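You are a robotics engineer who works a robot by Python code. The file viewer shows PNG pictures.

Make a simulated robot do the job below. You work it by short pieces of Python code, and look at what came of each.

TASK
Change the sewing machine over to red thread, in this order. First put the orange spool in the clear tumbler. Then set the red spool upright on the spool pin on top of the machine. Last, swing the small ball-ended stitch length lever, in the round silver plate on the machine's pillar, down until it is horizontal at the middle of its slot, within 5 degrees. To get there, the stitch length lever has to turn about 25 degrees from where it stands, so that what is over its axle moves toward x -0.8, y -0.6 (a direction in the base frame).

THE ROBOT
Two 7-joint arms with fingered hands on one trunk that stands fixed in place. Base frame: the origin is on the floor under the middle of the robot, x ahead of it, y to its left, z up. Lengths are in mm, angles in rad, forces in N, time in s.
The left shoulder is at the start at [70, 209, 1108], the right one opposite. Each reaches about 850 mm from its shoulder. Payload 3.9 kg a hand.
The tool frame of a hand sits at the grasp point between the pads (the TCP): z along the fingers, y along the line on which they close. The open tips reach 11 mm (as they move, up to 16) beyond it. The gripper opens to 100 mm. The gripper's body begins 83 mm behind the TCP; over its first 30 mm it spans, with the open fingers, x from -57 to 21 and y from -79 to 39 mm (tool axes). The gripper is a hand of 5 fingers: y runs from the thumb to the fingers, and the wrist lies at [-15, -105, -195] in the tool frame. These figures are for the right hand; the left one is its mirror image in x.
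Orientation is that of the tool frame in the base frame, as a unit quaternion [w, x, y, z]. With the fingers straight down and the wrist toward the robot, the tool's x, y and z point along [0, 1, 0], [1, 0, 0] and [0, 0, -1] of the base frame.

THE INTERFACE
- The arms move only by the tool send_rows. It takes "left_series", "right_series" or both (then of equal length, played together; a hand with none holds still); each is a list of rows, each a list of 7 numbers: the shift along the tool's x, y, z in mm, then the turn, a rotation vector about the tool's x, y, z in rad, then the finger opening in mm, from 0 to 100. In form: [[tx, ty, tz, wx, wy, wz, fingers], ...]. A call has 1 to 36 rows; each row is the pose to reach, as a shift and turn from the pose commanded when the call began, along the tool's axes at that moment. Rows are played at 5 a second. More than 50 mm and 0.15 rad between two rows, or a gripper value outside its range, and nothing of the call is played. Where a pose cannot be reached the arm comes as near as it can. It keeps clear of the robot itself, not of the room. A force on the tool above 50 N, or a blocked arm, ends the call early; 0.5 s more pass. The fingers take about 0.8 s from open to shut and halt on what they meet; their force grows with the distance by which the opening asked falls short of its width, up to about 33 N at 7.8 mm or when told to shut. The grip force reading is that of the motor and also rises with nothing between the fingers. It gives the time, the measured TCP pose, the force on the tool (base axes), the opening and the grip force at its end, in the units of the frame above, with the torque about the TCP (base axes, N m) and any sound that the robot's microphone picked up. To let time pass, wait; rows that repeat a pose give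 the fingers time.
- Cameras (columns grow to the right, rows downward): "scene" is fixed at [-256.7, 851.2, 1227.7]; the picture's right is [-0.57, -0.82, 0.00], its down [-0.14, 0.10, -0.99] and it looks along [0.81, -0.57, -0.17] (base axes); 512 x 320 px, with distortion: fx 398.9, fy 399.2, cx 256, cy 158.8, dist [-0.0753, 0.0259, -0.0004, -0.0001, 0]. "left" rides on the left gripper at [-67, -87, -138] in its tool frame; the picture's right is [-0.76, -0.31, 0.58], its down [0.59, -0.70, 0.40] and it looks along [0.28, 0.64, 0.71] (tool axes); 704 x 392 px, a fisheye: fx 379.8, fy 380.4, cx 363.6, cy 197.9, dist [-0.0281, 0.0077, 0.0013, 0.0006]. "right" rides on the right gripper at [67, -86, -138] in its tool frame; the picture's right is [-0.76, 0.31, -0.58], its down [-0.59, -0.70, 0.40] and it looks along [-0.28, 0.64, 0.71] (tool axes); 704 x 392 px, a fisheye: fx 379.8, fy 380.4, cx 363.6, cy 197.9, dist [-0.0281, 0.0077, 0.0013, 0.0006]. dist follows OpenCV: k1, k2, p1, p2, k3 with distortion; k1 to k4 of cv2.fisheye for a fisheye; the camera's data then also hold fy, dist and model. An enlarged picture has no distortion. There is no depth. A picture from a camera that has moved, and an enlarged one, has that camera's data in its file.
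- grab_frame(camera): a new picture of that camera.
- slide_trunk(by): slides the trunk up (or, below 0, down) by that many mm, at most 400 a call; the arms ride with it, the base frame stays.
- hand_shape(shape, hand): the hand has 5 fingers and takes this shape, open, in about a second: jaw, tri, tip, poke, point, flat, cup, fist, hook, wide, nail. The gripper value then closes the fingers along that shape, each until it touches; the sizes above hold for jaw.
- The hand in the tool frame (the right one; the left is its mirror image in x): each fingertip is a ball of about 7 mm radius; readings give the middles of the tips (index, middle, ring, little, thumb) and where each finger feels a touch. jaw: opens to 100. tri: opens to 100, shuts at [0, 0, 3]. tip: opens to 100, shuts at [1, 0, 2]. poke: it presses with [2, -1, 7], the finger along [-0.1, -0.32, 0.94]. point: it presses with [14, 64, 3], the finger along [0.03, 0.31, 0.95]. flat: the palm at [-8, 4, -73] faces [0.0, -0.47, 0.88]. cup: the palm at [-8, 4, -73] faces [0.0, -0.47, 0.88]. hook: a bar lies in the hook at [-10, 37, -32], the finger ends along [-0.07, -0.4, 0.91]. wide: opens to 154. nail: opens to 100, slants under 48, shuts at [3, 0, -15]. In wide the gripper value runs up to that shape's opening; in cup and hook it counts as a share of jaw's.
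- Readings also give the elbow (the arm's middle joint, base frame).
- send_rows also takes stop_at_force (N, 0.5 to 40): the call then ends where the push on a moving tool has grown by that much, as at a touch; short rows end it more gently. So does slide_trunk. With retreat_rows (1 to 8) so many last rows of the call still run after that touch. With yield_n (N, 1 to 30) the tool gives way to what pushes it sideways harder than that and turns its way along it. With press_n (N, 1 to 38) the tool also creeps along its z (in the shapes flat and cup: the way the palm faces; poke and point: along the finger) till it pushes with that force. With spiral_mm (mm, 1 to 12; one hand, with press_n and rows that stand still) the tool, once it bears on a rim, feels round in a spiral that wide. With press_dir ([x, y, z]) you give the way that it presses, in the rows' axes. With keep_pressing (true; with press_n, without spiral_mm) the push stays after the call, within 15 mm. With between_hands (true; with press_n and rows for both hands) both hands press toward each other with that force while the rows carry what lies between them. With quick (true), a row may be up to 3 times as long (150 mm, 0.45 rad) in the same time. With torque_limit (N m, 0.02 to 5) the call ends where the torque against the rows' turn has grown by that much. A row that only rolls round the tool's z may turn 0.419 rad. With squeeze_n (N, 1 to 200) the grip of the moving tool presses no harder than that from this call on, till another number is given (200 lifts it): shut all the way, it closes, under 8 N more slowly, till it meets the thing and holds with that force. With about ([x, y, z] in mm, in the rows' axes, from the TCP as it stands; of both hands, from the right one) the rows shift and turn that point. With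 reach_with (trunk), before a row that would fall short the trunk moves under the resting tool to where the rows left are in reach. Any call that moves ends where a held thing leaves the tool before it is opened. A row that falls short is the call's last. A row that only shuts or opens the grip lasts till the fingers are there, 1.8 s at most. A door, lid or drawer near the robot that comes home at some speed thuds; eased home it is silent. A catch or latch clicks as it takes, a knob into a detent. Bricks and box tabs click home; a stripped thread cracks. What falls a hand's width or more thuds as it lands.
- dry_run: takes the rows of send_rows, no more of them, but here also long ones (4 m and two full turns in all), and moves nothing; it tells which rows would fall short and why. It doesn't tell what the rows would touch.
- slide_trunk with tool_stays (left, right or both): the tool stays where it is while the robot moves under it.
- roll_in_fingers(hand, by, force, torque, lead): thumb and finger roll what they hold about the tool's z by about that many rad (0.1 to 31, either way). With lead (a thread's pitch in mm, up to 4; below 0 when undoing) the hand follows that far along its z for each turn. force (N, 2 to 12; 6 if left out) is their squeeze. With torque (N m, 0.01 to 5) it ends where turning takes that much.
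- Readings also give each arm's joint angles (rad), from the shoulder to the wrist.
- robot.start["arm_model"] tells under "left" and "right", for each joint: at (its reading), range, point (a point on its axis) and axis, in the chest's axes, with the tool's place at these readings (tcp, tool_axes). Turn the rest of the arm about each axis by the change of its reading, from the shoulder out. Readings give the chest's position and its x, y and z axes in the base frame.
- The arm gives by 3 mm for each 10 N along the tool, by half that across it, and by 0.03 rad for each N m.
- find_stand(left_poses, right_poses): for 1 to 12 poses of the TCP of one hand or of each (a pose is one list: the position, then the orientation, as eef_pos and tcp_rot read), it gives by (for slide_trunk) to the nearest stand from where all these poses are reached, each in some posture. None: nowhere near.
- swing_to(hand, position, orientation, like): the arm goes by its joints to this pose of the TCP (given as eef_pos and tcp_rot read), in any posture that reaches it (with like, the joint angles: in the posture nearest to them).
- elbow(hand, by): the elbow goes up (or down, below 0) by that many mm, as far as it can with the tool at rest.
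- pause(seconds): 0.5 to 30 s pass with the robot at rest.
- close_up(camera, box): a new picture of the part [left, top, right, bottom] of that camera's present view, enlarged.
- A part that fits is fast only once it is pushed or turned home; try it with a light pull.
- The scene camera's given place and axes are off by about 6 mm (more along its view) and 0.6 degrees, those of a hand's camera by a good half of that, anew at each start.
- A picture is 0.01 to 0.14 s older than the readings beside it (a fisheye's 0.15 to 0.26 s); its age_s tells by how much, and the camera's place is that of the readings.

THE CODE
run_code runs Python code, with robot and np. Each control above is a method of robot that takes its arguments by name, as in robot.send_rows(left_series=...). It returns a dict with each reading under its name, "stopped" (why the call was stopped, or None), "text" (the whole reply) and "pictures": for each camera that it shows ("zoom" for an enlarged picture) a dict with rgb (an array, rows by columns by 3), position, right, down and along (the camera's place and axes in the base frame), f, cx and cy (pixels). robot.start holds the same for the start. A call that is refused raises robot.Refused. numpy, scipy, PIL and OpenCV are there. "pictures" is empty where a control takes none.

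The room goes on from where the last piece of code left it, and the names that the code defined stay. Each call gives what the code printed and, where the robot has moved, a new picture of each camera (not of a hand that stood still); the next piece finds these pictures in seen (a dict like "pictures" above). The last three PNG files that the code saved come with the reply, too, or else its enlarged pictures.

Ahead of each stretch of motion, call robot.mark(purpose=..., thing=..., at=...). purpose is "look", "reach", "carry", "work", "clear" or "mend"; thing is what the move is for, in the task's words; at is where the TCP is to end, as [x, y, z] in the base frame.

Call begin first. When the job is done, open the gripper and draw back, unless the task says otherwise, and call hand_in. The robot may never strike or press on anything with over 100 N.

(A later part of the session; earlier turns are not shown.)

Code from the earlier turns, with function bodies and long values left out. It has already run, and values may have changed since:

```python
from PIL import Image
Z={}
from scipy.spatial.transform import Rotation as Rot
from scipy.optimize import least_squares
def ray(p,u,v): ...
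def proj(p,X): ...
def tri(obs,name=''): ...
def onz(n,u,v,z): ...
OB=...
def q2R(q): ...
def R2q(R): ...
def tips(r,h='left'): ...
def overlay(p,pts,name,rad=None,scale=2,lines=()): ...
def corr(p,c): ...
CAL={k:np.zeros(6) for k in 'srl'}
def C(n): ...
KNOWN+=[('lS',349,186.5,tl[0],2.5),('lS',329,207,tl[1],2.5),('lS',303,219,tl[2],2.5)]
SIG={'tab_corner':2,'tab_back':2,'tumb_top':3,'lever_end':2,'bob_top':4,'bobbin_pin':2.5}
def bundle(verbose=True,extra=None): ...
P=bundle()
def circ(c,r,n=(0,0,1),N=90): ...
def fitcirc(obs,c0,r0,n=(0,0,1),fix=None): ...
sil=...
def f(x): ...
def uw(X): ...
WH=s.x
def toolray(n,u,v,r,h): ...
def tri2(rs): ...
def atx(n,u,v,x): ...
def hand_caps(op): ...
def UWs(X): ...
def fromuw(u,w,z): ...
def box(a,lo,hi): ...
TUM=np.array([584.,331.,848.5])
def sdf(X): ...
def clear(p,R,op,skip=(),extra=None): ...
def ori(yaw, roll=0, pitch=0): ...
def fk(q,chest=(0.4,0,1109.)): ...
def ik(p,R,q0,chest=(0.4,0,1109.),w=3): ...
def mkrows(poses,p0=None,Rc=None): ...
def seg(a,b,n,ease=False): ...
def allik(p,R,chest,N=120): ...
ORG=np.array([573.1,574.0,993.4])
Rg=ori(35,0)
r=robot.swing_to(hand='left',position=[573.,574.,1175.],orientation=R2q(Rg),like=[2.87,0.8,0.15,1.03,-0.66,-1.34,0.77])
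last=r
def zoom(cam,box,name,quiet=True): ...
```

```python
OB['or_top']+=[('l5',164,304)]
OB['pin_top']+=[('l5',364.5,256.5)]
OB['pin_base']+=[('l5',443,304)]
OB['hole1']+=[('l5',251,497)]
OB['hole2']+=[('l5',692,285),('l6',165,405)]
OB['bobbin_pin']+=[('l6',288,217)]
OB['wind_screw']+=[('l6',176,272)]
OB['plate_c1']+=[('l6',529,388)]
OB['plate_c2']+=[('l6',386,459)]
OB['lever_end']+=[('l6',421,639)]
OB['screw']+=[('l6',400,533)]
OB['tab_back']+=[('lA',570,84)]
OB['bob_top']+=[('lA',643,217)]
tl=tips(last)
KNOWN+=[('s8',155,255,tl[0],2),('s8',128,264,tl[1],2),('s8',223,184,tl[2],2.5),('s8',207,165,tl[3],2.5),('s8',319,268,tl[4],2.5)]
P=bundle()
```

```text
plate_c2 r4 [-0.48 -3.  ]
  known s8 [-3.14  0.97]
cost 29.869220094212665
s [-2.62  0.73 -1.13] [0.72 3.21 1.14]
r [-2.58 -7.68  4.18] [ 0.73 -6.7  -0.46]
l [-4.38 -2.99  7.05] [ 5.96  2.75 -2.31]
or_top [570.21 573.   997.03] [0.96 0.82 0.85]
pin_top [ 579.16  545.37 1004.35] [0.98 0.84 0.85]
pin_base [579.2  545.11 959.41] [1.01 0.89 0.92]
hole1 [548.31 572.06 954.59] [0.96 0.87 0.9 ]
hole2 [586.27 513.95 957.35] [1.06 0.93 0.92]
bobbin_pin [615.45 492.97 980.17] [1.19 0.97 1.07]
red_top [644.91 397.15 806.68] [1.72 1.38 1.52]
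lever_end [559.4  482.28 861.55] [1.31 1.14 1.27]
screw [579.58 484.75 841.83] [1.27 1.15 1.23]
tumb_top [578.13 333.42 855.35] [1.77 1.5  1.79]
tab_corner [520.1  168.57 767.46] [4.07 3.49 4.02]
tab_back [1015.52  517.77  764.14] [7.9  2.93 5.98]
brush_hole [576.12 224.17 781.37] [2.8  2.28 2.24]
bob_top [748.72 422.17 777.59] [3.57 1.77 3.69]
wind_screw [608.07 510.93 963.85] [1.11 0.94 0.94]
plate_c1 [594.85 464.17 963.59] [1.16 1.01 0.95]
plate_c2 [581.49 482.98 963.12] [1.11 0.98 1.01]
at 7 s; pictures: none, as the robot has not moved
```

```python
r=robot.slide_trunk(by=-120)
print(r['text']);last=r
```

```text
t: 8.6
left_eef_pos: [573.6, 573.9, 1056.2]
left_tcp_rot: [0.0, 0.46, 0.888, 0.001]
left_ft_force: [0.6, -0.9, 0.1]
left_torque: [-0.01, -0.02, 0.02]
left_opening: 99.8
left_grasp_force: 0.1
left_shape: tri
left_fingertips: [[-9.2, 54.6, 0.8], [8.7, 56.7, 4.2], [23.9, -16.4, -39.9], [32.5, -15.4, -50.2], [-0.5, -57.3, 2.9]]
left_joint angles: [2.786, 0.761, 0.131, 0.984, -0.606, -1.312, 0.702]
left_elbow: [172.2, 407.8, 1177.0]
right_eef_pos: [350.6, 101.3, 1140.7]
right_tcp_rot: [0.0, 0.432, 0.902, 0.0]
right_ft_force: [0.2, -0.1, 1.1]
right_torque: [-0.05, -0.02, 0.0]
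right_opening: 100.0
right_grasp_force: 0.1
right_shape: jaw
right_fingertips: [[4.7, 54.7, 0.0], [-10.8, 56.9, 3.9], [-28.2, 57.3, -0.5], [-42.2, 52.6, -21.3], [0.5, -57.4, 2.7]]
right_joint angles: [2.543, 0.386, 1.632, 1.662, 1.604, 1.646, -2.878]
right_elbow: [226.8, -291.0, 1217.2]
trunk travel left (down, up): [-630.0, 210.0]
chest position: [0.3, 0.7, 988.9]
chest axes: [[1.0, 0.0, 0.0004], [0.0, 1.0, 0.0002], [-0.0004, -0.0002, 1.0]]
at 9 s; pictures: scene, right, left
```

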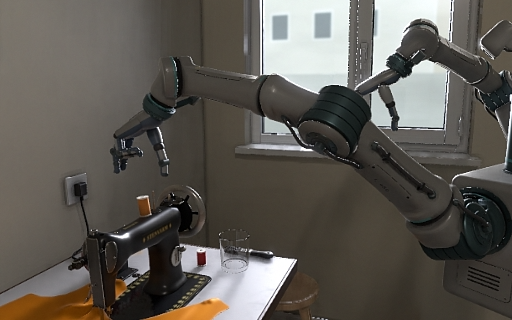

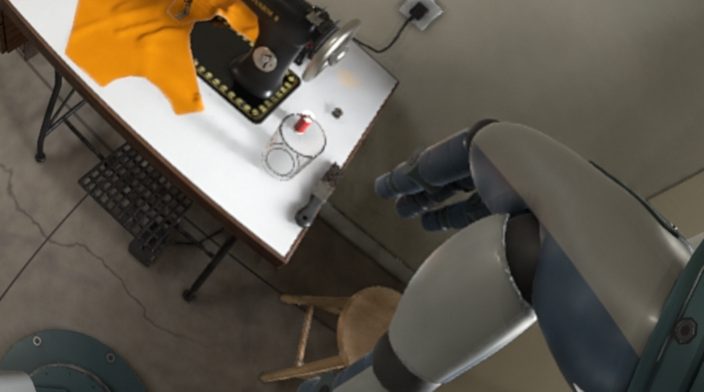

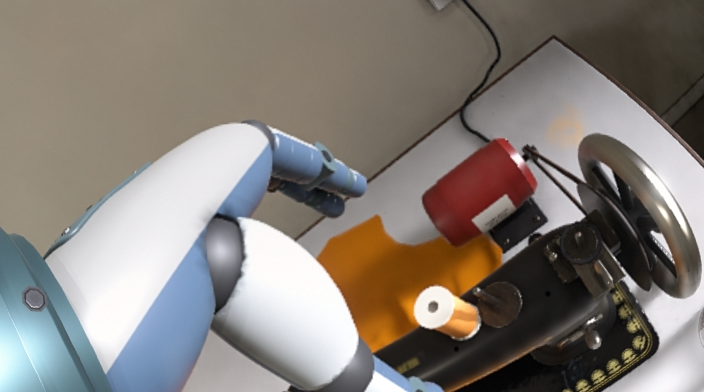

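```python
Z['lB']=seen['left'];Z['rB']=seen['right'];r2=last
zoom('left',[405,240,535,370],'l7')
zoom('left',[520,215,660,355],'l8')
zoom('scene',[95,135,223,225],'s9')
for n in ('l7','l8'):
    for k in P:
        uv=proj(C(n),P[k])[0]
        if (uv>0).all() and (uv<704).all():print(n,k,uv)
print(proj(C('s9'),tips(last)))
```

```text
l7 (704, 704, 3) 1667.5 -183.4 -186.0 [ 541.3  468.2 1193.1]
l8 (704, 704, 3) 1051.2 -461.8 18.2 [ 541.3  468.2 1193.1]
s9 (320, 512, 3) 1399.7 600.3 84.4 [-256.7  851.2 1227.7]
l7 or_top [135.2  330.94]
l7 pin_top [339.57 263.7 ]
l7 pin_base [462.3  335.63]
l7 hole1 [259.93 552.98]
l8 hole2 [114.73 329.04]
l8 bobbin_pin [221.37 148.04]
l8 lever_end [347.1  540.07]
l8 screw [329.45 454.8 ]
l8 wind_screw [124.15 210.72]
l8 plate_c1 [446.49 298.33]
l8 plate_c2 [312.27 368.8 ]
[[127.36 117.26]
 [106.14 127.7 ]
 [187.44  67.57]
 [176.1   52.17]
 [273.45 135.74]]
at 9 s; pictures: l7.png, l8.png, s9.png
```

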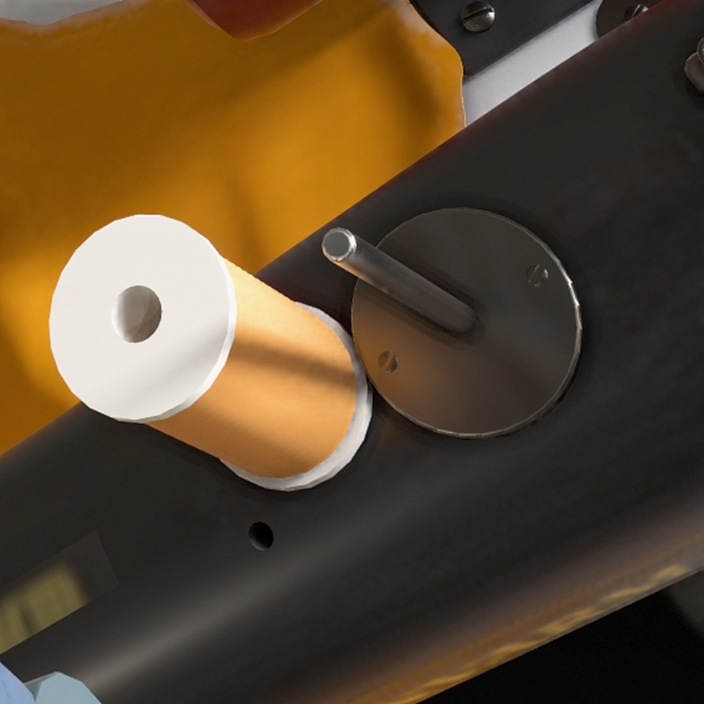

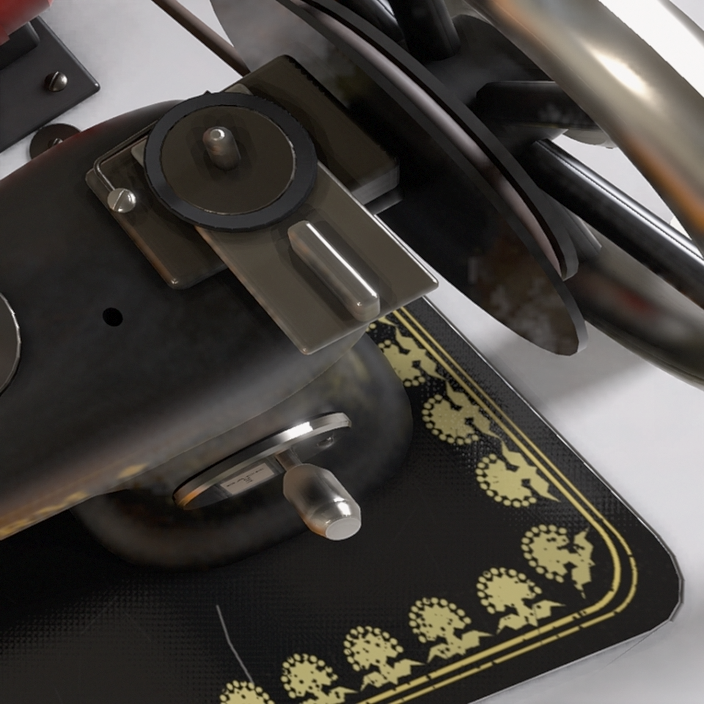

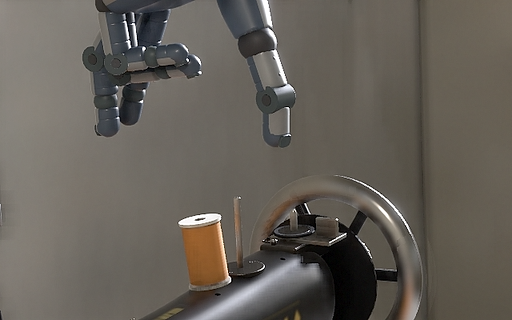

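```python
zoom('right',[255,95,350,190],'r5')
zoom('right',[240,0,335,90],'r6')
for n in ('r5','r6'):
    for k in P:
        uv=proj(C(n),P[k])[0]
        if (uv>0).all() and (uv<704).all():print(n,k,uv)
```

```text
r5 (704, 704, 3) 2626.2 796.6 756.1 [ 241.9   98.8 1277.6]
r6 (704, 704, 3) 2257.5 866.7 1364.5 [ 241.9   98.8 1277.6]
r5 red_top [416.17 178.61]
r5 tumb_top [378.49 316.15]
r5 bob_top [631.29 149.  ]
r6 hole2 [452.97  96.38]
r6 bobbin_pin [631.84 114.24]
r6 lever_end [244.75 473.73]
r6 screw [281.97 522.68]
r6 wind_screw [545.73 102.73]
r6 plate_c1 [573.33 252.46]
r6 plate_c2 [495.26 179.15]
at 9 s; pictures: r5.png, r6.png
```

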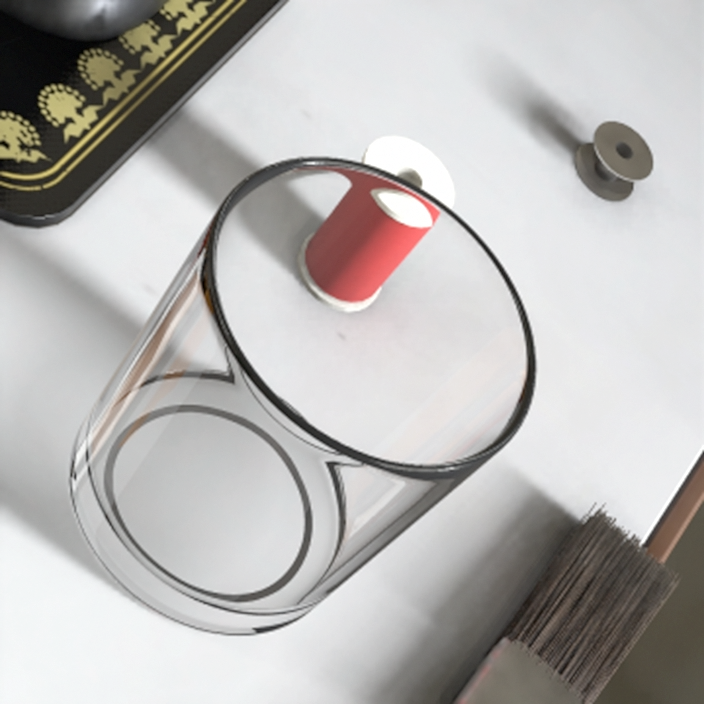

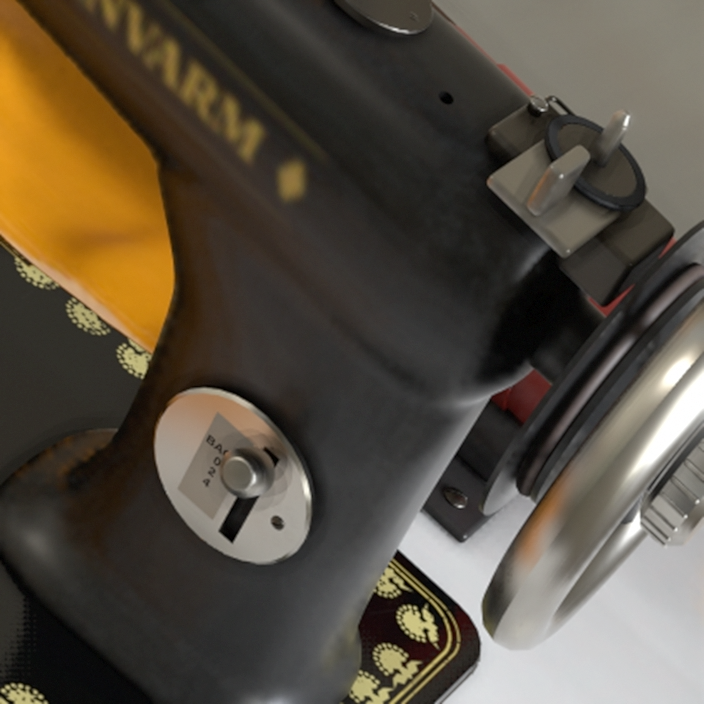

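```python
OB['or_top']+=[('l7',136,314),('s9',200,218)]
OB['pin_top']+=[('l7',338.5,245),('s9',237.5,197.5)]
OB['pin_base']+=[('l7',463,320)]
OB['hole1']+=[('l7',261,535.5)]
OB['hole2']+=[('l8',112.5,317),('r6',447,98)]
OB['bobbin_pin']+=[('l8',217,135),('r6',623,115)]
OB['wind_screw']+=[('l8',121,200),('r6',537,103)]
OB['plate_c1']+=[('l8',438,284),('r6',564,254)]
OB['plate_c2']+=[('l8',307,353),('r6',487,180)]
OB['lever_end']+=[('l8',343,528),('r6',237,474)]
OB['screw']+=[('l8',327,441),('r6',277.5,523)]
OB['tab_back']+=[('lB',554,36),('rB',398,82)]
OB['bob_top']+=[('r5',624,151)]
OB['red_top']+=[('r5',409,180)]
OB['pscrew1']=[('l7',388,362),('l5',373,341),('l1',380,387)]
OB['pscrew2']=[('l7',537,275),('l5',515,266),('l1',426,297)]
SIG['pin_base']=2.5;SIG['plate_c1']=2.5;SIG['plate_c2']=2.5
tl=tips(last)
KNOWN+=[('s9',130,118,tl[0],2),('s9',107,128,tl[1],2),('s9',189,66,tl[2],2.5),('s9',176,53,tl[3],2.5),('s9',275,137,tl[4],2.5)]
DST={}
def stopkey(n): return (n[0],)+tuple(np.round(Z[n]['position'],1))
def C(n): return corr(Z[n],CAL[n[0]]+DST.get(stopkey(n),0))
def fastproj(p,X):
    if 'model' in p: return proj(p,X)[0]
    X=X-p['position'];z=X@p['along'];return np.array([p['cx']+p['f']*(X@p['right'])/z,p['cy']+p['f']*(X@p['down'])/z])
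def bundle(verbose=True,extra=None,sp=.5,sr=.0015):
    names=list(OB);X0=[]
    import io,contextlib
    with contextlib.redirect_stdout(io.StringIO()):
        for k in names:X0.append(tri([(C(n),u,v) for n,u,v in OB[k]]))
    used={n for k in names for n,_,_ in OB[k]}|{k[0] for k in KNOWN}
    stops=sorted({stopkey(n) for n in used if n[0]!='s'});ns=len(stops);o=18+6*ns
    SK={n:stopkey(n) for n in used}
    x0=np.concatenate([CAL[k] for k in 'srl']+[DST.get(k,np.zeros(6)) for k in stops]+X0)
    def f(x,show=False):
        cal={k:x[6*i:6*i+6] for i,k in enumerate('srl')}
        ds={k:x[18+6*i:24+6*i] for i,k in enumerate(stops)}
        P=dict(zip(names,x[o:].reshape(-1,3)));r=[]
        cc={n:corr(Z[n],cal[n[0]]+ds.get(SK[n],0)) for n in used}
        for k in names:
            for n,u,v in OB[k]:
                e=fastproj(cc[n],P[k])-[u,v]
                d=np.linalg.norm(P[k]-Z[n]['position'])
                s=np.hypot(SIG.get(k,1.0),0.1*Z[n]['f']/d)
                r+=list(e/s)
                if show and np.abs(e/s).max()>2:print('  ',k,n,e)
        for n,u,v,X,s in KNOWN:
            e=fastproj(cc[n],X)-[u,v];r+=list(e/s)
            if show and np.abs(e/s).max()>1.5:print('  known',n,e)
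        r+=list(cal['s']/np.array([4,4,7,.007,.007,.007]))
        for k in 'rl':r+=list(cal[k]/np.array([2.5,2.5,4,.004,.004,.004]))
        for k in stops:r+=list(ds[k]/np.array([sp]*3+[sr]*3))
        r+=list((P['pin_top']-P['pin_base'])[:2]/.3)
        if extra: r+=list(extra(P))
        return np.array(r)
    s=least_squares(f,x0,loss='soft_l1',f_scale=1.5,x_scale=np.array([1,1,1,.002,.002,.002]*(3+ns)+[1]*(3*len(names))),max_nfev=25)
    for i,k in enumerate('srl'):CAL[k]=s.x[6*i:6*i+6]
    for i,k in enumerate(stops):DST[k]=s.x[18+6*i:24+6*i]
    cov=np.linalg.inv(s.jac.T@s.jac);sd=np.sqrt(np.diag(cov))[o:].reshape(-1,3)
    P=dict(zip(names,s.x[o:].reshape(-1,3)))
    if verbose:
        f(s.x,True);print('cost',s.cost,len(s.fun)-len(s.x))
        for k in 'srl':print(k,CAL[k][:3],CAL[k][3:]*1000)
        for k in stops:print(k[0],np.array(k[1:]),DST[k][:3],DST[k][3:]*1000)
        for k,e in zip(names,sd):print(k,P[k],e)
    return P
P=bundle()
```

```text
cost 33.70493682713338 167
s [-2.84  0.06 -2.48] [-0.76  3.14  3.16]
r [-1.69 -4.04  1.46] [ 2.8  -2.91 -0.16]
l [-3.88 -2.89  4.38] [ 7.41 -1.68 -3.62]
l [ 170.5  467.3 1376.6] [ 0.14  0.2  -0.21] [-0.5   1.88  1.03]
l [ 540.3  468.1 1312.2] [-0.15 -0.43  0.19] [ 1.57 -1.91 -5.58]
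l [ 541.3  468.2 1193.1] [-0.1   0.09  0.08] [-0.14 -0.21  0.75]
r [ 241.9   98.8 1277.6] [0.14 0.02 0.07] [-0.02  0.56  0.58]
r [ 242.5   98.2 1397.1] [-0.21 -0.13 -0.05] [ 0.38 -0.99 -0.61]
or_top [571.73 573.34 996.64] [1.05 0.55 0.61]
pin_top [ 580.85  545.56 1003.86] [1.05 0.57 0.6 ]
pin_base [580.94 545.36 958.56] [1.09 0.61 0.79]
hole1 [549.84 572.42 953.81] [1.07 0.58 0.68]
hole2 [588.42 514.04 956.36] [1.11 0.63 0.69]
bobbin_pin [617.85 492.96 979.34] [1.17 0.68 0.78]
red_top [648.31 396.47 804.18] [1.54 0.93 1.21]
lever_end [561.72 482.38 859.65] [1.22 0.76 0.97]
screw [582.61 484.89 839.8 ] [1.27 0.76 0.96]
tumb_top [580.77 332.14 853.1 ] [1.64 1.09 1.55]
tab_corner [523.06 166.23 763.96] [3.81 3.15 3.85]
tab_back [1023.89  519.64  761.3 ] [6.55 2.31 5.13]
brush_hole [579.46 222.18 778.14] [2.26 1.7  1.77]
bob_top [753.54 421.9  774.62] [2.94 1.42 2.77]
wind_screw [610.3  511.08 962.97] [1.14 0.64 0.69]
plate_c1 [597.19 463.98 962.36] [1.16 0.71 0.8 ]
plate_c2 [583.71 482.85 962.  ] [1.13 0.69 0.8 ]
pscrew1 [574.39 554.85 958.16] [1.09 0.6  0.77]
pscrew2 [587.71 536.01 957.86] [1.11 0.61 0.8 ]
at 9 s; pictures: none, as the robot has not moved
```

```python
ot=fitcirc([('s1',[(126,120),(222,105),(175,99)]),('l7',[(49,325),(78,245),(146,214),(213,245),(70,392)]),('l5',[(76,300),(160,211),(232,243),(100,374)]),('l1',[(177,385),(243,310)])],P['or_top'],13)
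ob=fitcirc([('s1',[(150,264),(190,272),(243,249)]),('r1',[(174,340),(200,384),(255,405)]),('l1',[(389,435),(370,481),(325,504)]),('l7',[(372,400),(350,455),(288,490)]),('l5',[(357,380),(335,432),(280,457)])],P['or_top']-[0,0,42],13)
print(uw(ot[:3]),uw(ob[:3]))
zoom('left',[290,140,390,240],'l9')
overlay(C('l9'),tips(last)[:2],'o1',7,scale=1)
overlay(C('s9'),tips(last),'o2',7,scale=2)
```

```text
[571.24 572.89 996.12  13.12] rms 1.1706882643064433
[568.98 570.6  955.55  12.93] rms 1.0402641753824138
[ 28.09   7.95 996.12] [ 27.52   4.8  955.55]
l9 (704, 704, 3) 2626.2 519.7 408.2 [ 541.3  468.2 1193.1]
at 9 s; pictures: l9.png, o1.png, o2.png
```

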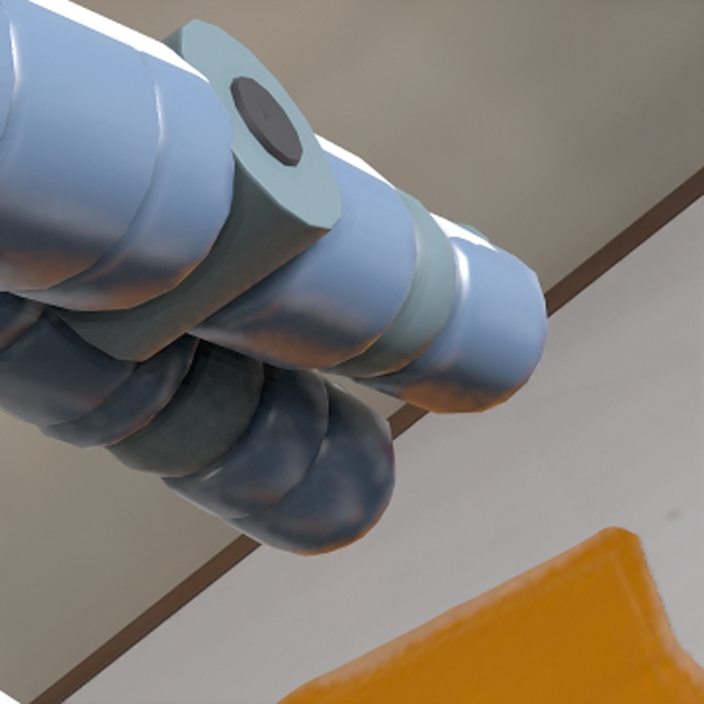

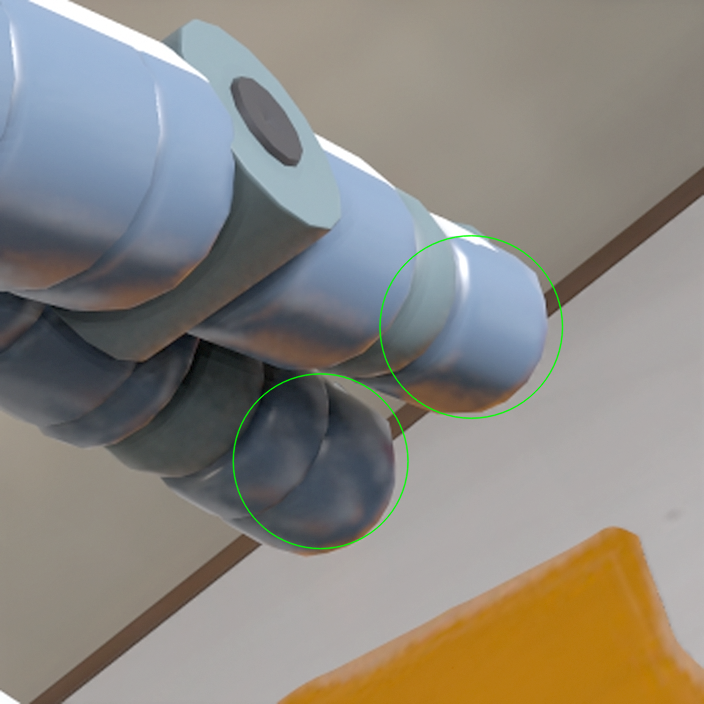

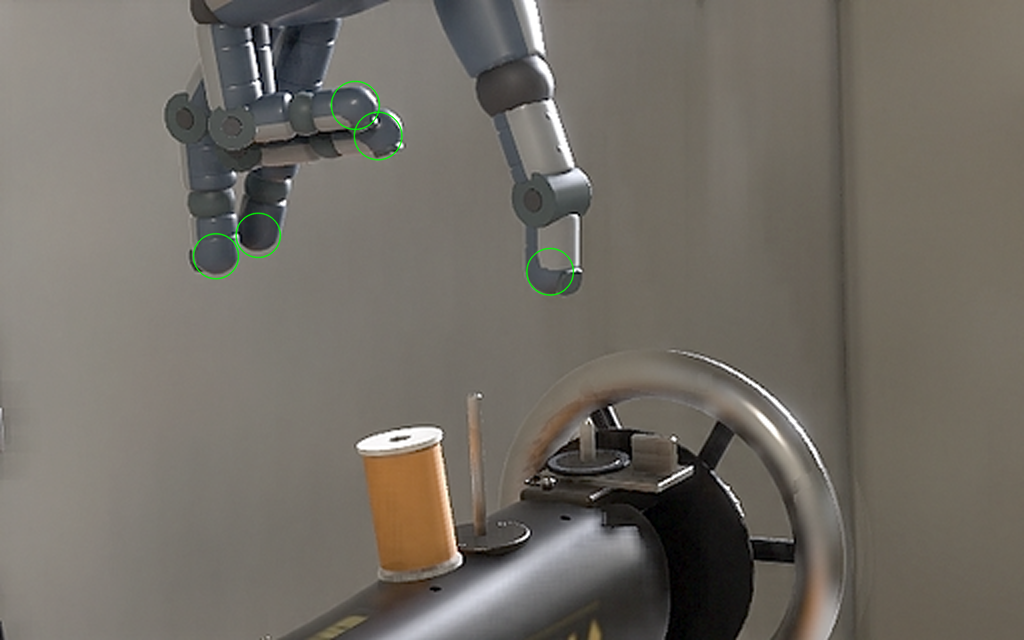

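```python
KNOWN+=[('l9',461,324,tips(last)[0],6),('l9',309,469,tips(last)[1],6)]
CMD={'p':np.array([573.,574.,1055.]),'R':Rg,'op':100}
def go(poses,show=True,**kw):
    global last
    r=robot.send_rows(left_series=mkrows(poses),**kw);last=r
    if r['stopped'] is None:
        CMD['p'],CMD['R'],CMD['op']=np.array(poses[-1][0],float),poses[-1][1],poses[-1][2]
    else:
        CMD['p'],CMD['R'],CMD['op']=np.array(r['left_eef_pos']),q2R(r['left_tcp_rot']),poses[-1][2]
    if show:
        print('\n'.join(l for l in r['text'].split('\n') if not l.startswith(('right_','chest axes','trunk'))))
        print('stopped',r['stopped'],'| err',np.array(r['left_eef_pos'])-poses[-1][0],Rot.from_matrix(q2R(r['left_tcp_rot'])@poses[-1][1].T).as_rotvec()*1000)
    return r
def now(): return (CMD['p'],CMD['R'],CMD['op'])
Ro=ori(35,0,-4)
pg=np.array([570.2,572.0,989.5])
path=seg(now(),(pg,Ro,46),8,ease=True)
ops=[84,68,56,48,46,46,46,46]
path=[(p,R,o) for (p,R,_),o in zip(path,ops)]
print(robot.dry_run(left_series=mkrows(path))['text'])
robot.mark(purpose='reach',thing='orange spool',at=[float(x) for x in pg])
r=go(path)
```

```text
every row is in reach
left fingertips at the last pose, as now bent (base frame): [[620.0, 596.0, 986.0], [611.0, 612.0, 982.0], [546.0, 584.0, 1031.0], [542.0, 592.0, 1039.0], [523.0, 539.0, 991.0]]
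t: 10.7
left_eef_pos: [570.8, 571.9, 990.3]
left_tcp_rot: [-0.015, 0.461, 0.887, -0.029]
left_ft_force: [-0.4, -0.9, 0.0]
left_torque: [0.02, 0.0, -0.01]
left_opening: 41.4
left_grasp_force: 0.0
left_shape: tri
left_fingertips: [[-7.8, 27.7, 3.9], [9.0, 26.3, 2.7], [23.6, -17.7, -42.1], [32.6, -15.9, -50.0], [-0.4, -26.1, 1.7]]
left_joint angles: [2.777, 0.806, 0.065, 1.105, -0.639, -1.216, 0.714]
left_elbow: [169.6, 414.8, 1163.7]
left joints allow a turn about the tool's z of: [0.873, -1.222]
chest position: [0.6, 0.8, 988.8]
stopped None | err [ 0.6 -0.1  0.8] [ 2.49 -3.77  1.32]
at 11 s; pictures: scene, left
```

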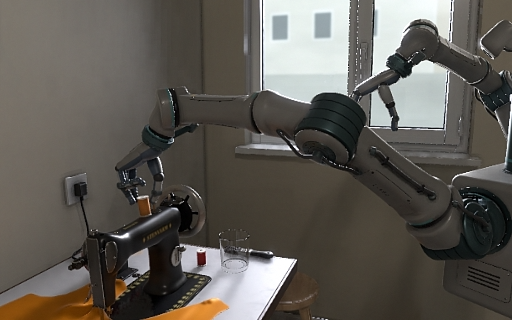

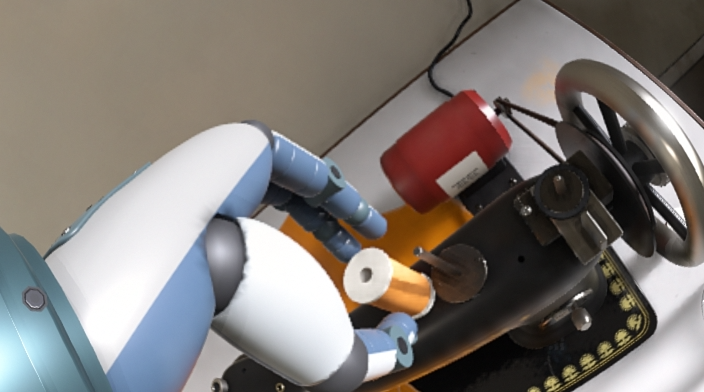

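```python
Z['lC']=seen['left'];r3=last
zoom('left',[325,200,495,370],'l10')
zoom('scene',[100,150,212,228],'s10')
for n in ('l10','s10'):
    for k in ('or_top','pin_top','pin_base','pscrew1','pscrew2'):print(n,k,proj(C(n),P[k])[0])
overlay(C('s10'),tips(last),'o2',7,scale=2)
Rm=q2R(last['left_tcp_rot']);print(Rm.T@(P['or_top']-last['left_eef_pos']))
```

```text
l10 (704, 704, 3) 1384.7 156.1 -7.5 [ 545.3  472.3 1131.4]
s10 (320, 512, 3) 1616.1 665.3 35.7 [-256.7  851.2 1227.7]
l10 or_top [163.79 275.41]
l10 pin_top [356.3  188.08]
l10 pin_base [515.67 276.61]
l10 pscrew1 [443.63 323.1 ]
l10 pscrew2 [592.41 228.52]
s10 or_top [203.07 191.18]
s10 pin_top [246.08 166.96]
s10 pin_base [250.25 246.12]
s10 pscrew1 [238.05 252.8 ]
s10 pscrew2 [261.86 241.46]
[ 0.64  1.17 -6.43]
at 11 s; pictures: l10.png, s10.png, o2.png
```

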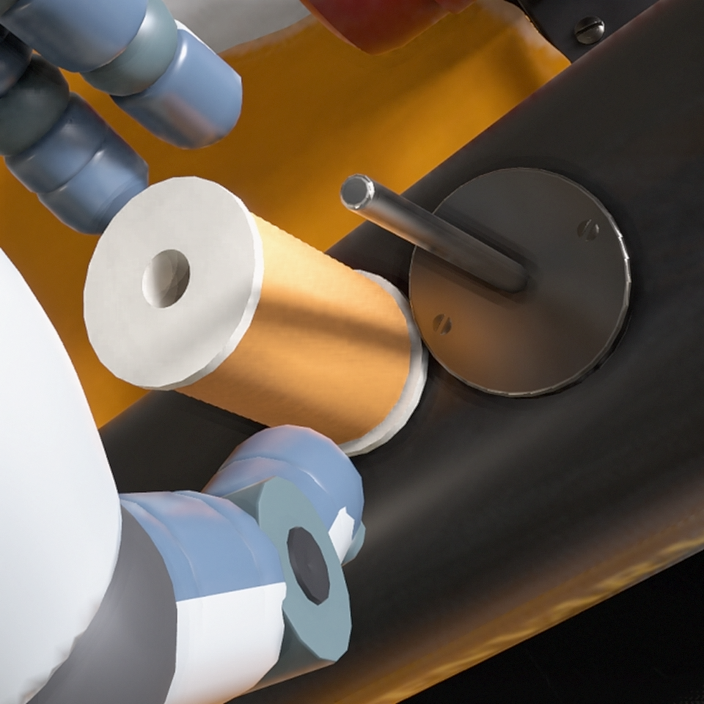

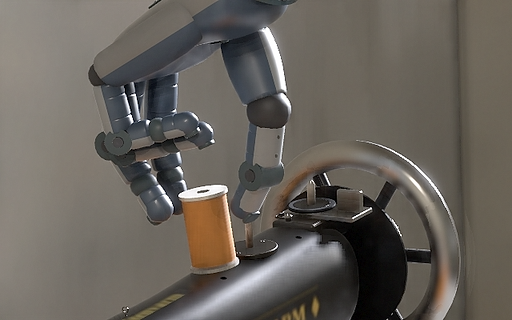

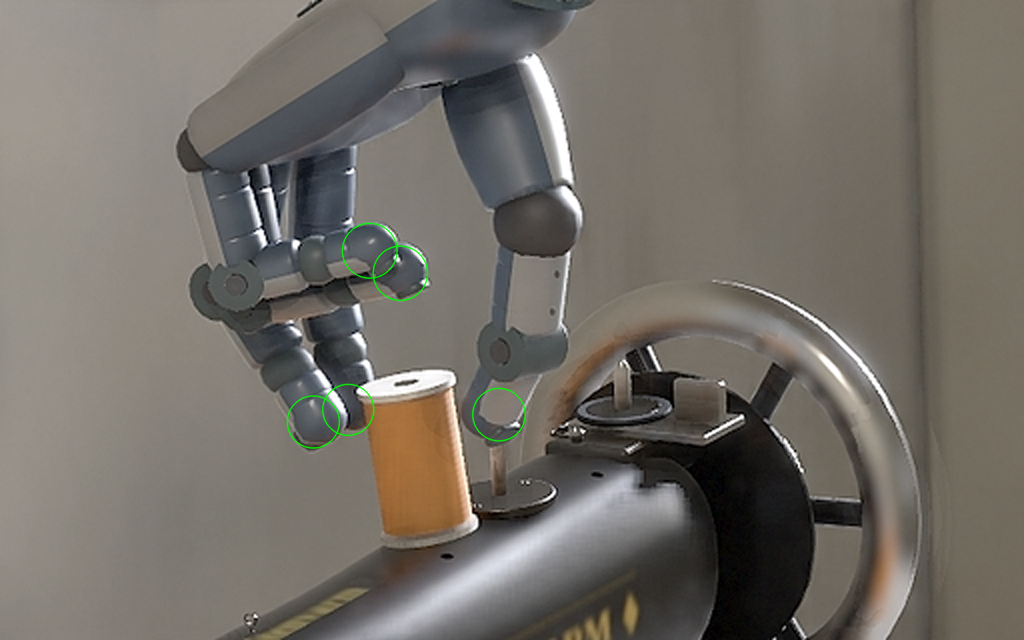

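```python
OB['or_top']+=[('l10',166,279)]
OB['pin_top']+=[('l10',356.5,191.5)]
OB['pin_base']+=[('l10',515,278)]
OB['pscrew1']+=[('l10',442,324.5)]
OB['pscrew2']+=[('l10',589,230)]
r=go([(CMD['p'],CMD['R'],0)],squeeze_n=7)
zoom('left',[325,200,495,370],'l11')
zoom('scene',[100,150,212,228],'s11')
```

```text
t: 12.4
left_eef_pos: [570.8, 572.0, 990.1]
left_tcp_rot: [-0.015, 0.461, 0.887, -0.029]
left_ft_force: [0.5, -0.2, -0.5]
left_mean force: [-0.11, 0.15, 0.1]
left_torque: [0.05, 0.01, 0.01]
left_opening: 16.6
left_grasp_force: 7.1
left_shape: tri
left_fingertips: [[-9.4, 15.5, 4.1], [9.0, 15.7, 4.7], [23.2, -19.3, -44.7], [32.4, -17.5, -54.1], [-0.3, -19.0, 2.8]]
left_touch: [[-6.8, 10.1, 4.0], [7.2, 10.4, 3.8], -, -, [-1.0, -13.2, 3.5]]
left_joint angles: [2.777, 0.806, 0.065, 1.105, -0.639, -1.216, 0.714]
left_elbow: [169.6, 414.8, 1163.7]
left joints allow a turn about the tool's z of: [0.873, -1.222]
chest position: [0.6, 0.9, 988.8]
stopped None | err [0.6 0.  0.6] [ 2.49 -3.77  1.32]
l11 (704, 704, 3) 1384.7 156.1 -7.5 [ 545.4  472.4 1131.2]
s11 (320, 512, 3) 1616.1 665.3 35.7 [-256.7  851.2 1227.7]
at 12 s; pictures: scene, left, l11.png, s11.png
```

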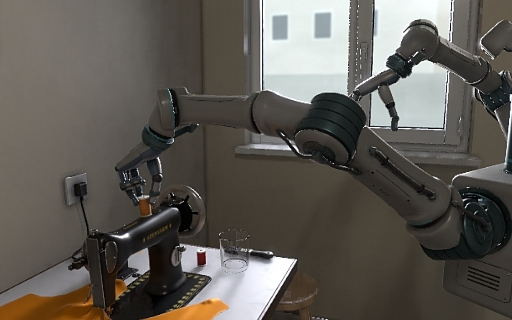

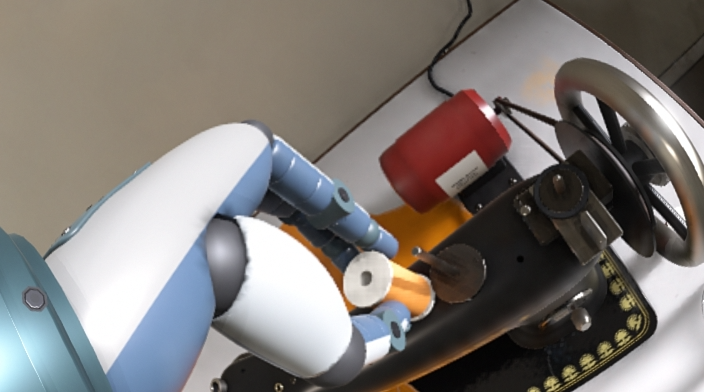

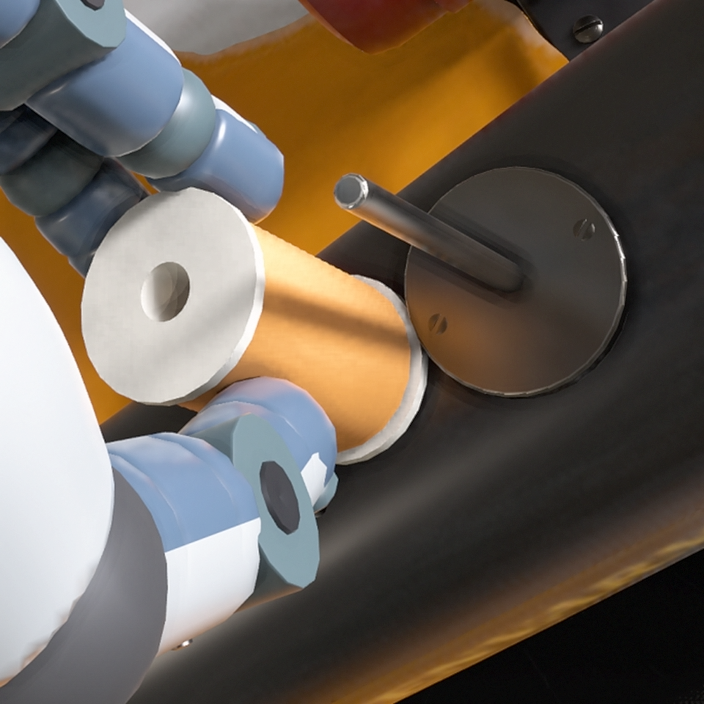

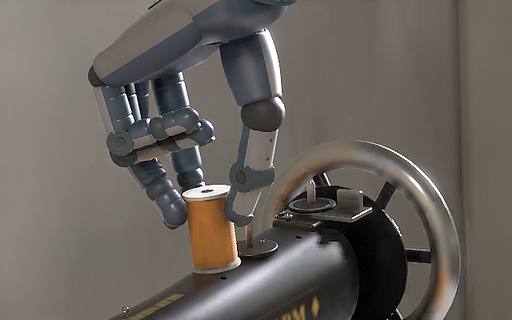

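```python
P=bundle(verbose=False)
for k in ('or_top','pin_top','pin_base','red_top','tumb_top','lever_end'):print(k,P[k])
def atx(n,u,v,x,r):
    o,d=toolray(n,u,v,r,'left');return o+d*(x-o[0])/d[0]
def tt(obs,r): return tri2([toolray(n,u,v,r,'left') for n,u,v in obs])
print('closed: tIP',atx('s11',250,178,0,last),'tIP outer',atx('s11',272,176,0,last),'tMCP',atx('s11',263,113,-2,last),'tnail',atx('s11',250,222,0,last),'mDIP',atx('s11',148,186,9,last),'mtip',atx('s11',174,215,9,last))
print('open41: tIP',atx('s10',261,176,0,r3),'tMCP',atx('s10',269,110,-2,r3),'mDIP',atx('s10',142,184,9,r3),'mPIP',atx('s10',112,143,9,r3),'iDIP',atx('s10',170,176,-9,r3))
print('lPIP',atx('s11',127,143,42,last),atx('s11',127,143,45,last),'lMCP',atx('s11',104,76,45,last))
rim=fitcirc([('s3',[(202,76),(387,64),(298,34),(290,100)]),('r3',[(235,318),(345,203),(538,380),(430,490)]),('l3',[(217,315),(440,143),(560,245),(335,415)]),('r5',[(203,275),(315,156),(537,365),(435,476)])],P['tumb_top'],42)
bot=fitcirc([('s3',[(217,270),(295,301),(377,270)]),('r3',[(137,490),(180,572),(275,607)]),('l3',[(603,455),(540,541),(430,575),(360,560)]),('r5',[(69,490),(130,590),(245,635)])],P['tumb_top']-[0,0,90],40)
rt=fitcirc([('s3',[(63,161),(122,159),(93,150)]),('r3',[(405,185),(440,154),(490,200)]),('l3',[(44,407),(100,361),(135,392),(80,437)])],P['red_top'],12)
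rb=fitcirc([('s3',[(95,263),(125,249)]),('l3',[(176,463),(160,494),(122,508)]),('r3',[(355,262),(392,304)])],P['red_top']-[0,0,40],12)
sil['lC']=[(556,90),(590,59),(640,76),(680,120),(690,266)]
s=least_squares(f if 0 else (lambda x:[np.linalg.norm((lambda w,d:w-np.outer(w@d,d))(circ(x[:3],x[3],[np.cos(x[5]),np.sin(x[5]),0],720)-ray(C(nm),u,v)[0],ray(C(nm),u,v)[1]),axis=1).min()-x[4] for nm,pts in sil.items() for u,v in pts]),WH+[-2,0,4,0,0,0],diff_step=1e-4,loss='soft_l1')
print(s.x,np.degrees(s.x[5]),uw(s.x[:3]))
for k in ('pscrew1','pscrew2','hole1','hole2','plate_c1','plate_c2','bobbin_pin','red_top','tumb_top','lever_end','screw'):print(k,uw(P[k]))
```

```text
or_top [572.09 572.99 996.12]
pin_top [ 581.22  545.19 1003.37]
pin_base [581.33 544.98 958.03]
red_top [648.58 395.97 803.48]
tumb_top [580.92 331.59 852.52]
lever_end [561.97 481.98 859.06]
closed: tIP [  0.   -29.23 -14.12] tIP outer [ -0.   -43.   -15.52] tMCP [ -2.   -40.09 -48.96] tnail [  0.   -26.32  10.03] mDIP [  9.    29.48 -10.63] mtip [ 9.   14.8   4.98]
open41: tIP [  0.   -36.07 -15.15] tMCP [ -2.   -43.84 -50.39] mDIP [  9.    33.37 -11.43] mPIP [  9.    49.86 -33.77] iDIP [ -9.    28.7  -11.43]
lPIP [ 42.    13.   -42.18] [ 45.    10.56 -42.91] lMCP [ 45.    19.92 -77.66]
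[582.24 332.03 852.79  40.17] rms 1.1888351562801103
[582.62 332.21 763.56  35.49] rms 1.9532928016779583
[648.86 395.87 802.92  13.11] rms 0.52742636747576
[651.46 395.15 759.97  13.3 ] rms 0.7863902014975321
[648.47 450.73 921.77  60.97   8.5    2.19] 125.28126738875476 [-115.72    0.47  921.77]
pscrew1 [ 11.58   0.12 957.73]
pscrew2 [-11.49   0.12 957.5 ]
hole1 [ 40.13  -9.8  953.31]
hole2 [-29.9  -12.01 955.85]
plate_c1 [-75.88 -33.78 961.85]
plate_c2 [-52.67 -33.89 961.49]
bobbin_pin [-64.15  -0.13 978.83]
red_top [-160.51  -31.03  803.48]
tumb_top [-174.06 -123.44  852.52]
lever_end [-40.3  -52.16 859.06]
screw [-50.31 -33.64 839.19]
at 12 s; pictures: none, as the robot has not moved
```

```python
from scipy.interpolate import CubicSpline,PchipInterpolator
def hand_caps(op):
    yt=26.7+(op-46)*0.548
    iD=(-9,yt+5,-11.5);iP=(-9,max(yt+12,30) if yt<32 else 44.3,-35.5)
    mD=(9,yt+9,-11);mP=(8,min(yt+24,61),-33.5)
    tM=(-2,-40-(yt-18)*.3,-50);tI=(0,-yt-10.5,-15)
    caps=[((-12.5,31,-78.5),iP,10),(iP,iD,8.5),(iD,(-9,yt,4),7.2),((5,33,-80),mP,10),(mP,mD,8.5),(mD,(9,yt,4),7.2),
     ((23,30,-78),(26,36,-35),10),((26,36,-35),(23.5,-18,-43),8),((46,22,-78),(45,14,-43),11),((45,14,-43),(32.5,-17,-52),8),
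     ((-8,-27,-92),tM,14),(tM,tI,9),(np.add(tI,(-4,0,0)),np.add(tI,(4,0,0)),8.5),(tI,(0,-yt-1,3),7.8),
     ((-10,28,-82),(-5,-35,-120),13),((44,20,-82),(42,-35,-115),13),((15,28,-82),(15,-35,-120),15),
     ((15,-62,-138),(15,-105,-195),46),((-67,-87,-138),(-50,-90,-160),24)]
    pts=[];rad=[]
    for a,b,r in caps:
        a=np.array(a,float);b=np.array(b,float);n=int(np.linalg.norm(b-a)/4)+2
        for s in np.linspace(0,1,n):pts.append(a+(b-a)*s);rad.append(r)
    return np.array(pts),np.array(rad)
TUM=np.array([581.8,331.8,852.7]);TAB=761.
def sdf(X):
    u,w,z=UWs(X);z=z-3.5;a=np.stack([u,w,z],1);rr=np.hypot(w,z-918)
    d={}
    d['wheel']=np.minimum(np.hypot(rr-61.5,u+115.8)-8.5,box(np.stack([u,rr],1),[-120,-99],[-90,56]))
    d['hub']=box(np.stack([u,rr],1),[-137,-99],[-116,23])
    d['arm']=box(np.stack([u,rr],1),[-80,-99],[230,35])
    d['pillar']=np.minimum(box(a,[-72,-34,750],[0,35,918]),box(a,[-85,-50,750],[15,50,790]))
    d['winder']=box(a,[-80,-35,940],[-42,15,977])
    d['bed']=box(a,[-115,-90,750],[280,90,768])
    d['pin']=box(np.stack([np.hypot(u,w),z],1),[-9,940],[2.3,1000])
    rt_=np.linalg.norm(X[:,:2]-TUM[:2],axis=1)
    d['tumbler']=box(np.stack([rt_,X[:,2]],1),[37.5,750],[40.5,TUM[2]])
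    d['table']=X[:,2]-TAB
    return d
def curve(wps,vmax=36,wmax=.11,n=None):
    # smooth path through waypoints (p,R,opening), eased at both ends
    ps=np.array([w[0] for w in wps],float);Rb=wps[0][1]
    rv=np.array([Rot.from_matrix(Rb.T@w[1]).as_rotvec() for w in wps])
    d=np.maximum(np.linalg.norm(np.diff(ps,axis=0),axis=1)/vmax,np.linalg.norm(np.diff(rv,axis=0),axis=1)/wmax)+1e-6
    t=np.r_[0,np.cumsum(d)]
    F=PchipInterpolator(t,np.c_[ps,rv,[w[2] for w in wps]])
    N=n or int(np.ceil(t[-1]+3))
    v=np.minimum(1,np.minimum(np.arange(1,N+1),np.arange(N,0,-1))/3.5);s=np.cumsum(v)/v.sum()*t[-1]
    return [(x[:3],Rb@Rot.from_rotvec(x[3:6]).as_matrix(),float(np.clip(x[6],0,100))) for x in F(s)]
def check(path,op=None,extra=None,skip=()):
    prev=now()
    for p,R,o in path:
        c=clear(p,R,o if op is None else op,skip,extra);k=min(c,key=c.get)
        print(p.round(),'step %.0f %.2f'%(np.linalg.norm(p-prev[0]),Rot.from_matrix(prev[1].T@R).magnitude()),round(o),k,c[k]);prev=(p,R)
    print(robot.dry_run(left_series=mkrows(path))['text'])
SP=(np.array([[0,0,z] for z in range(6,25,3)],float),np.full(7,13.5))
path=curve([now(),(np.array([569.,571,1020]),Ro,0),(np.array([552.,535,1052]),ori(38,0,-2),0),(np.array([545.,430,1035]),ori(47),0),(np.array([577.,342,965]),ori(54),0),(np.array([581.8,331.8,915]),ori(55),0)])
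check(path,30,SP)
for dep in (0,3,6,9):
    print(dep,[clear(TUM-[0,0,dep]+ori(55)@[0,dy,0],ori(55),36)['tumbler'] for dy in (-3,-2,-1,0,1,2)])
```

```text
[ 570.  572. 1000.] step 11 0.00 0 arm 6.6
[ 569.  571. 1019.] step 19 0.00 0 pin 12.8
[ 560.  556. 1043.] step 30 0.03 0 pin 13.7
[ 551.  525. 1052.] step 33 0.05 0 pin 28.8
[ 547.  492. 1048.] step 34 0.05 0 winder 39.3
[ 546.  456. 1042.] step 37 0.06 0 winder 45.4
[ 545.  424. 1033.] step 33 0.05 0 winder 56.9
[ 553.  393. 1018.] step 35 0.04 0 wheel 49.5
[566. 364. 996.] step 38 0.04 0 wheel 47.9
[576. 345. 971.] step 34 0.03 0 wheel 42.0
[580. 336. 946.] step 27 0.01 0 wheel 34.0
[581. 333. 926.] step 20 0.01 0 wheel 29.8
[582. 332. 915.] step 11 0.00 0 wheel 27.2
every row is in reach
left fingertips at the last pose, as now bent (base frame): [[598.0, 339.0, 911.0], [583.0, 349.0, 911.0], [553.0, 330.0, 960.0], [546.0, 336.0, 969.0], [571.0, 316.0, 912.0]]
0 [1.8, 2.6, 3.5, 3.4, 2.6, 1.8]
3 [0.3, 1.2, 2.1, 1.5, 0.9, 0.4]
6 [-1.1, -0.2, 0.0, -0.7, -1.4, -2.1]
9 [-2.5, -1.9, -1.3, -2.2, -3.1, -4.0]
at 12 s; pictures: scene
```

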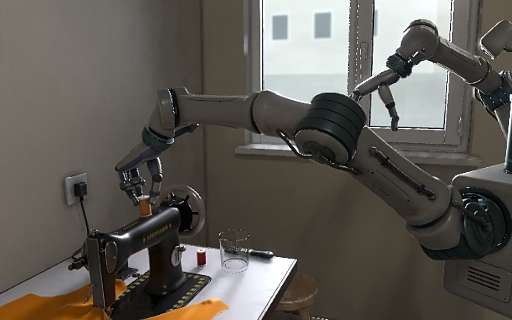

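```python
robot.mark(purpose='carry',thing='orange spool',at=[582,332,851])
r=go(path)
```

```text
t: 15.5
left_eef_pos: [581.2, 331.0, 914.5]
left_tcp_rot: [0.001, 0.301, 0.954, -0.002]
left_ft_force: [0.3, 0.1, -0.7]
left_torque: [0.02, 0.04, -0.01]
left_opening: 16.6
left_grasp_force: 6.5
left_shape: tri
left_fingertips: [[-9.4, 15.5, 4.1], [8.9, 13.8, 3.4], [23.2, -19.9, -55.8], [32.1, -17.0, -63.0], [-0.3, -19.0, 2.8]]
left_touch: [[-6.6, 9.8, 4.5], [6.6, 9.9, 4.2], -, -, [-1.6, -13.1, 2.8]]
left_joint angles: [2.611, 0.738, 0.529, 1.709, -1.091, -1.566, 2.082]
left_elbow: [204.8, 390.2, 1165.8]
left joints allow a turn about the tool's z of: [2.967, -1.222]
chest position: [-2.1, -0.3, 989.9]
stopped None | err [-0.6 -0.8 -0.5] [-4.41 -0.7  -0.39]
at 15 s; pictures: scene, left
```

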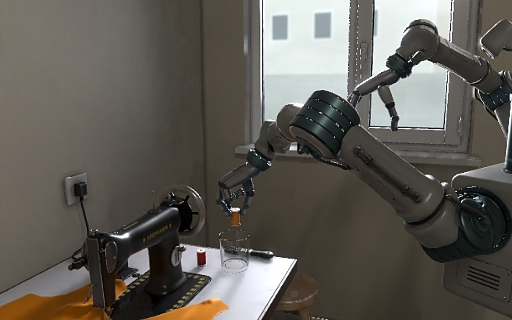

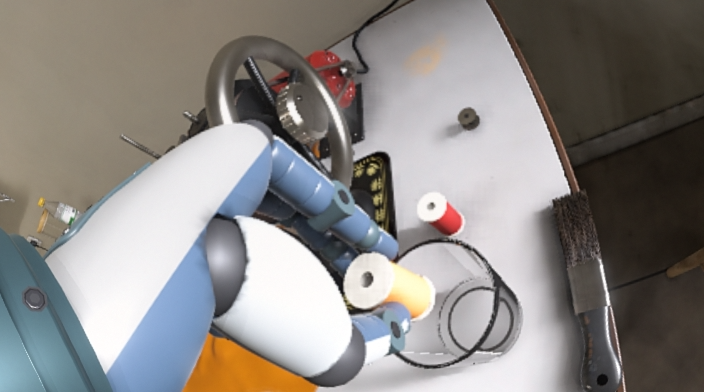

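```python
Z['lD']=robot.grab_frame(camera='left')['pictures']['left'];r4=last
zoom('left',[365,215,535,385],'l12')
zoom('left',[395,95,515,245],'l13')
zoom('scene',[180,160,290,280],'s12')
overlay(C('l12'),[],'l12',scale=1,lines=[circ(TUM,40.2)])
for n in ('l13',):
    for k in ('red_top','bob_top'):print(n,k,proj(C(n),P[k])[0])
print(proj(C('s12'),tips(last)))
```

```text
l12 (704, 704, 3) 1292.6 -0.1 -58.4 [ 585.9  222.3 1053.2]
l13 (704, 704, 3) 1644.8 -74.7 486.4 [ 585.9  222.3 1053.2]
s12 (320, 512, 3) 1054.2 312.0 -3.2 [-256.7  851.2 1227.7]
l13 red_top [226.69 532.01]
l13 bob_top [397.04 122.99]
[[239.61 139.65]
 [240.15 144.81]
 [273.87  89.13]
 [270.37  84.18]
 [274.39 141.04]]
at 15 s; pictures: l13.png, s12.png, l12.png
```

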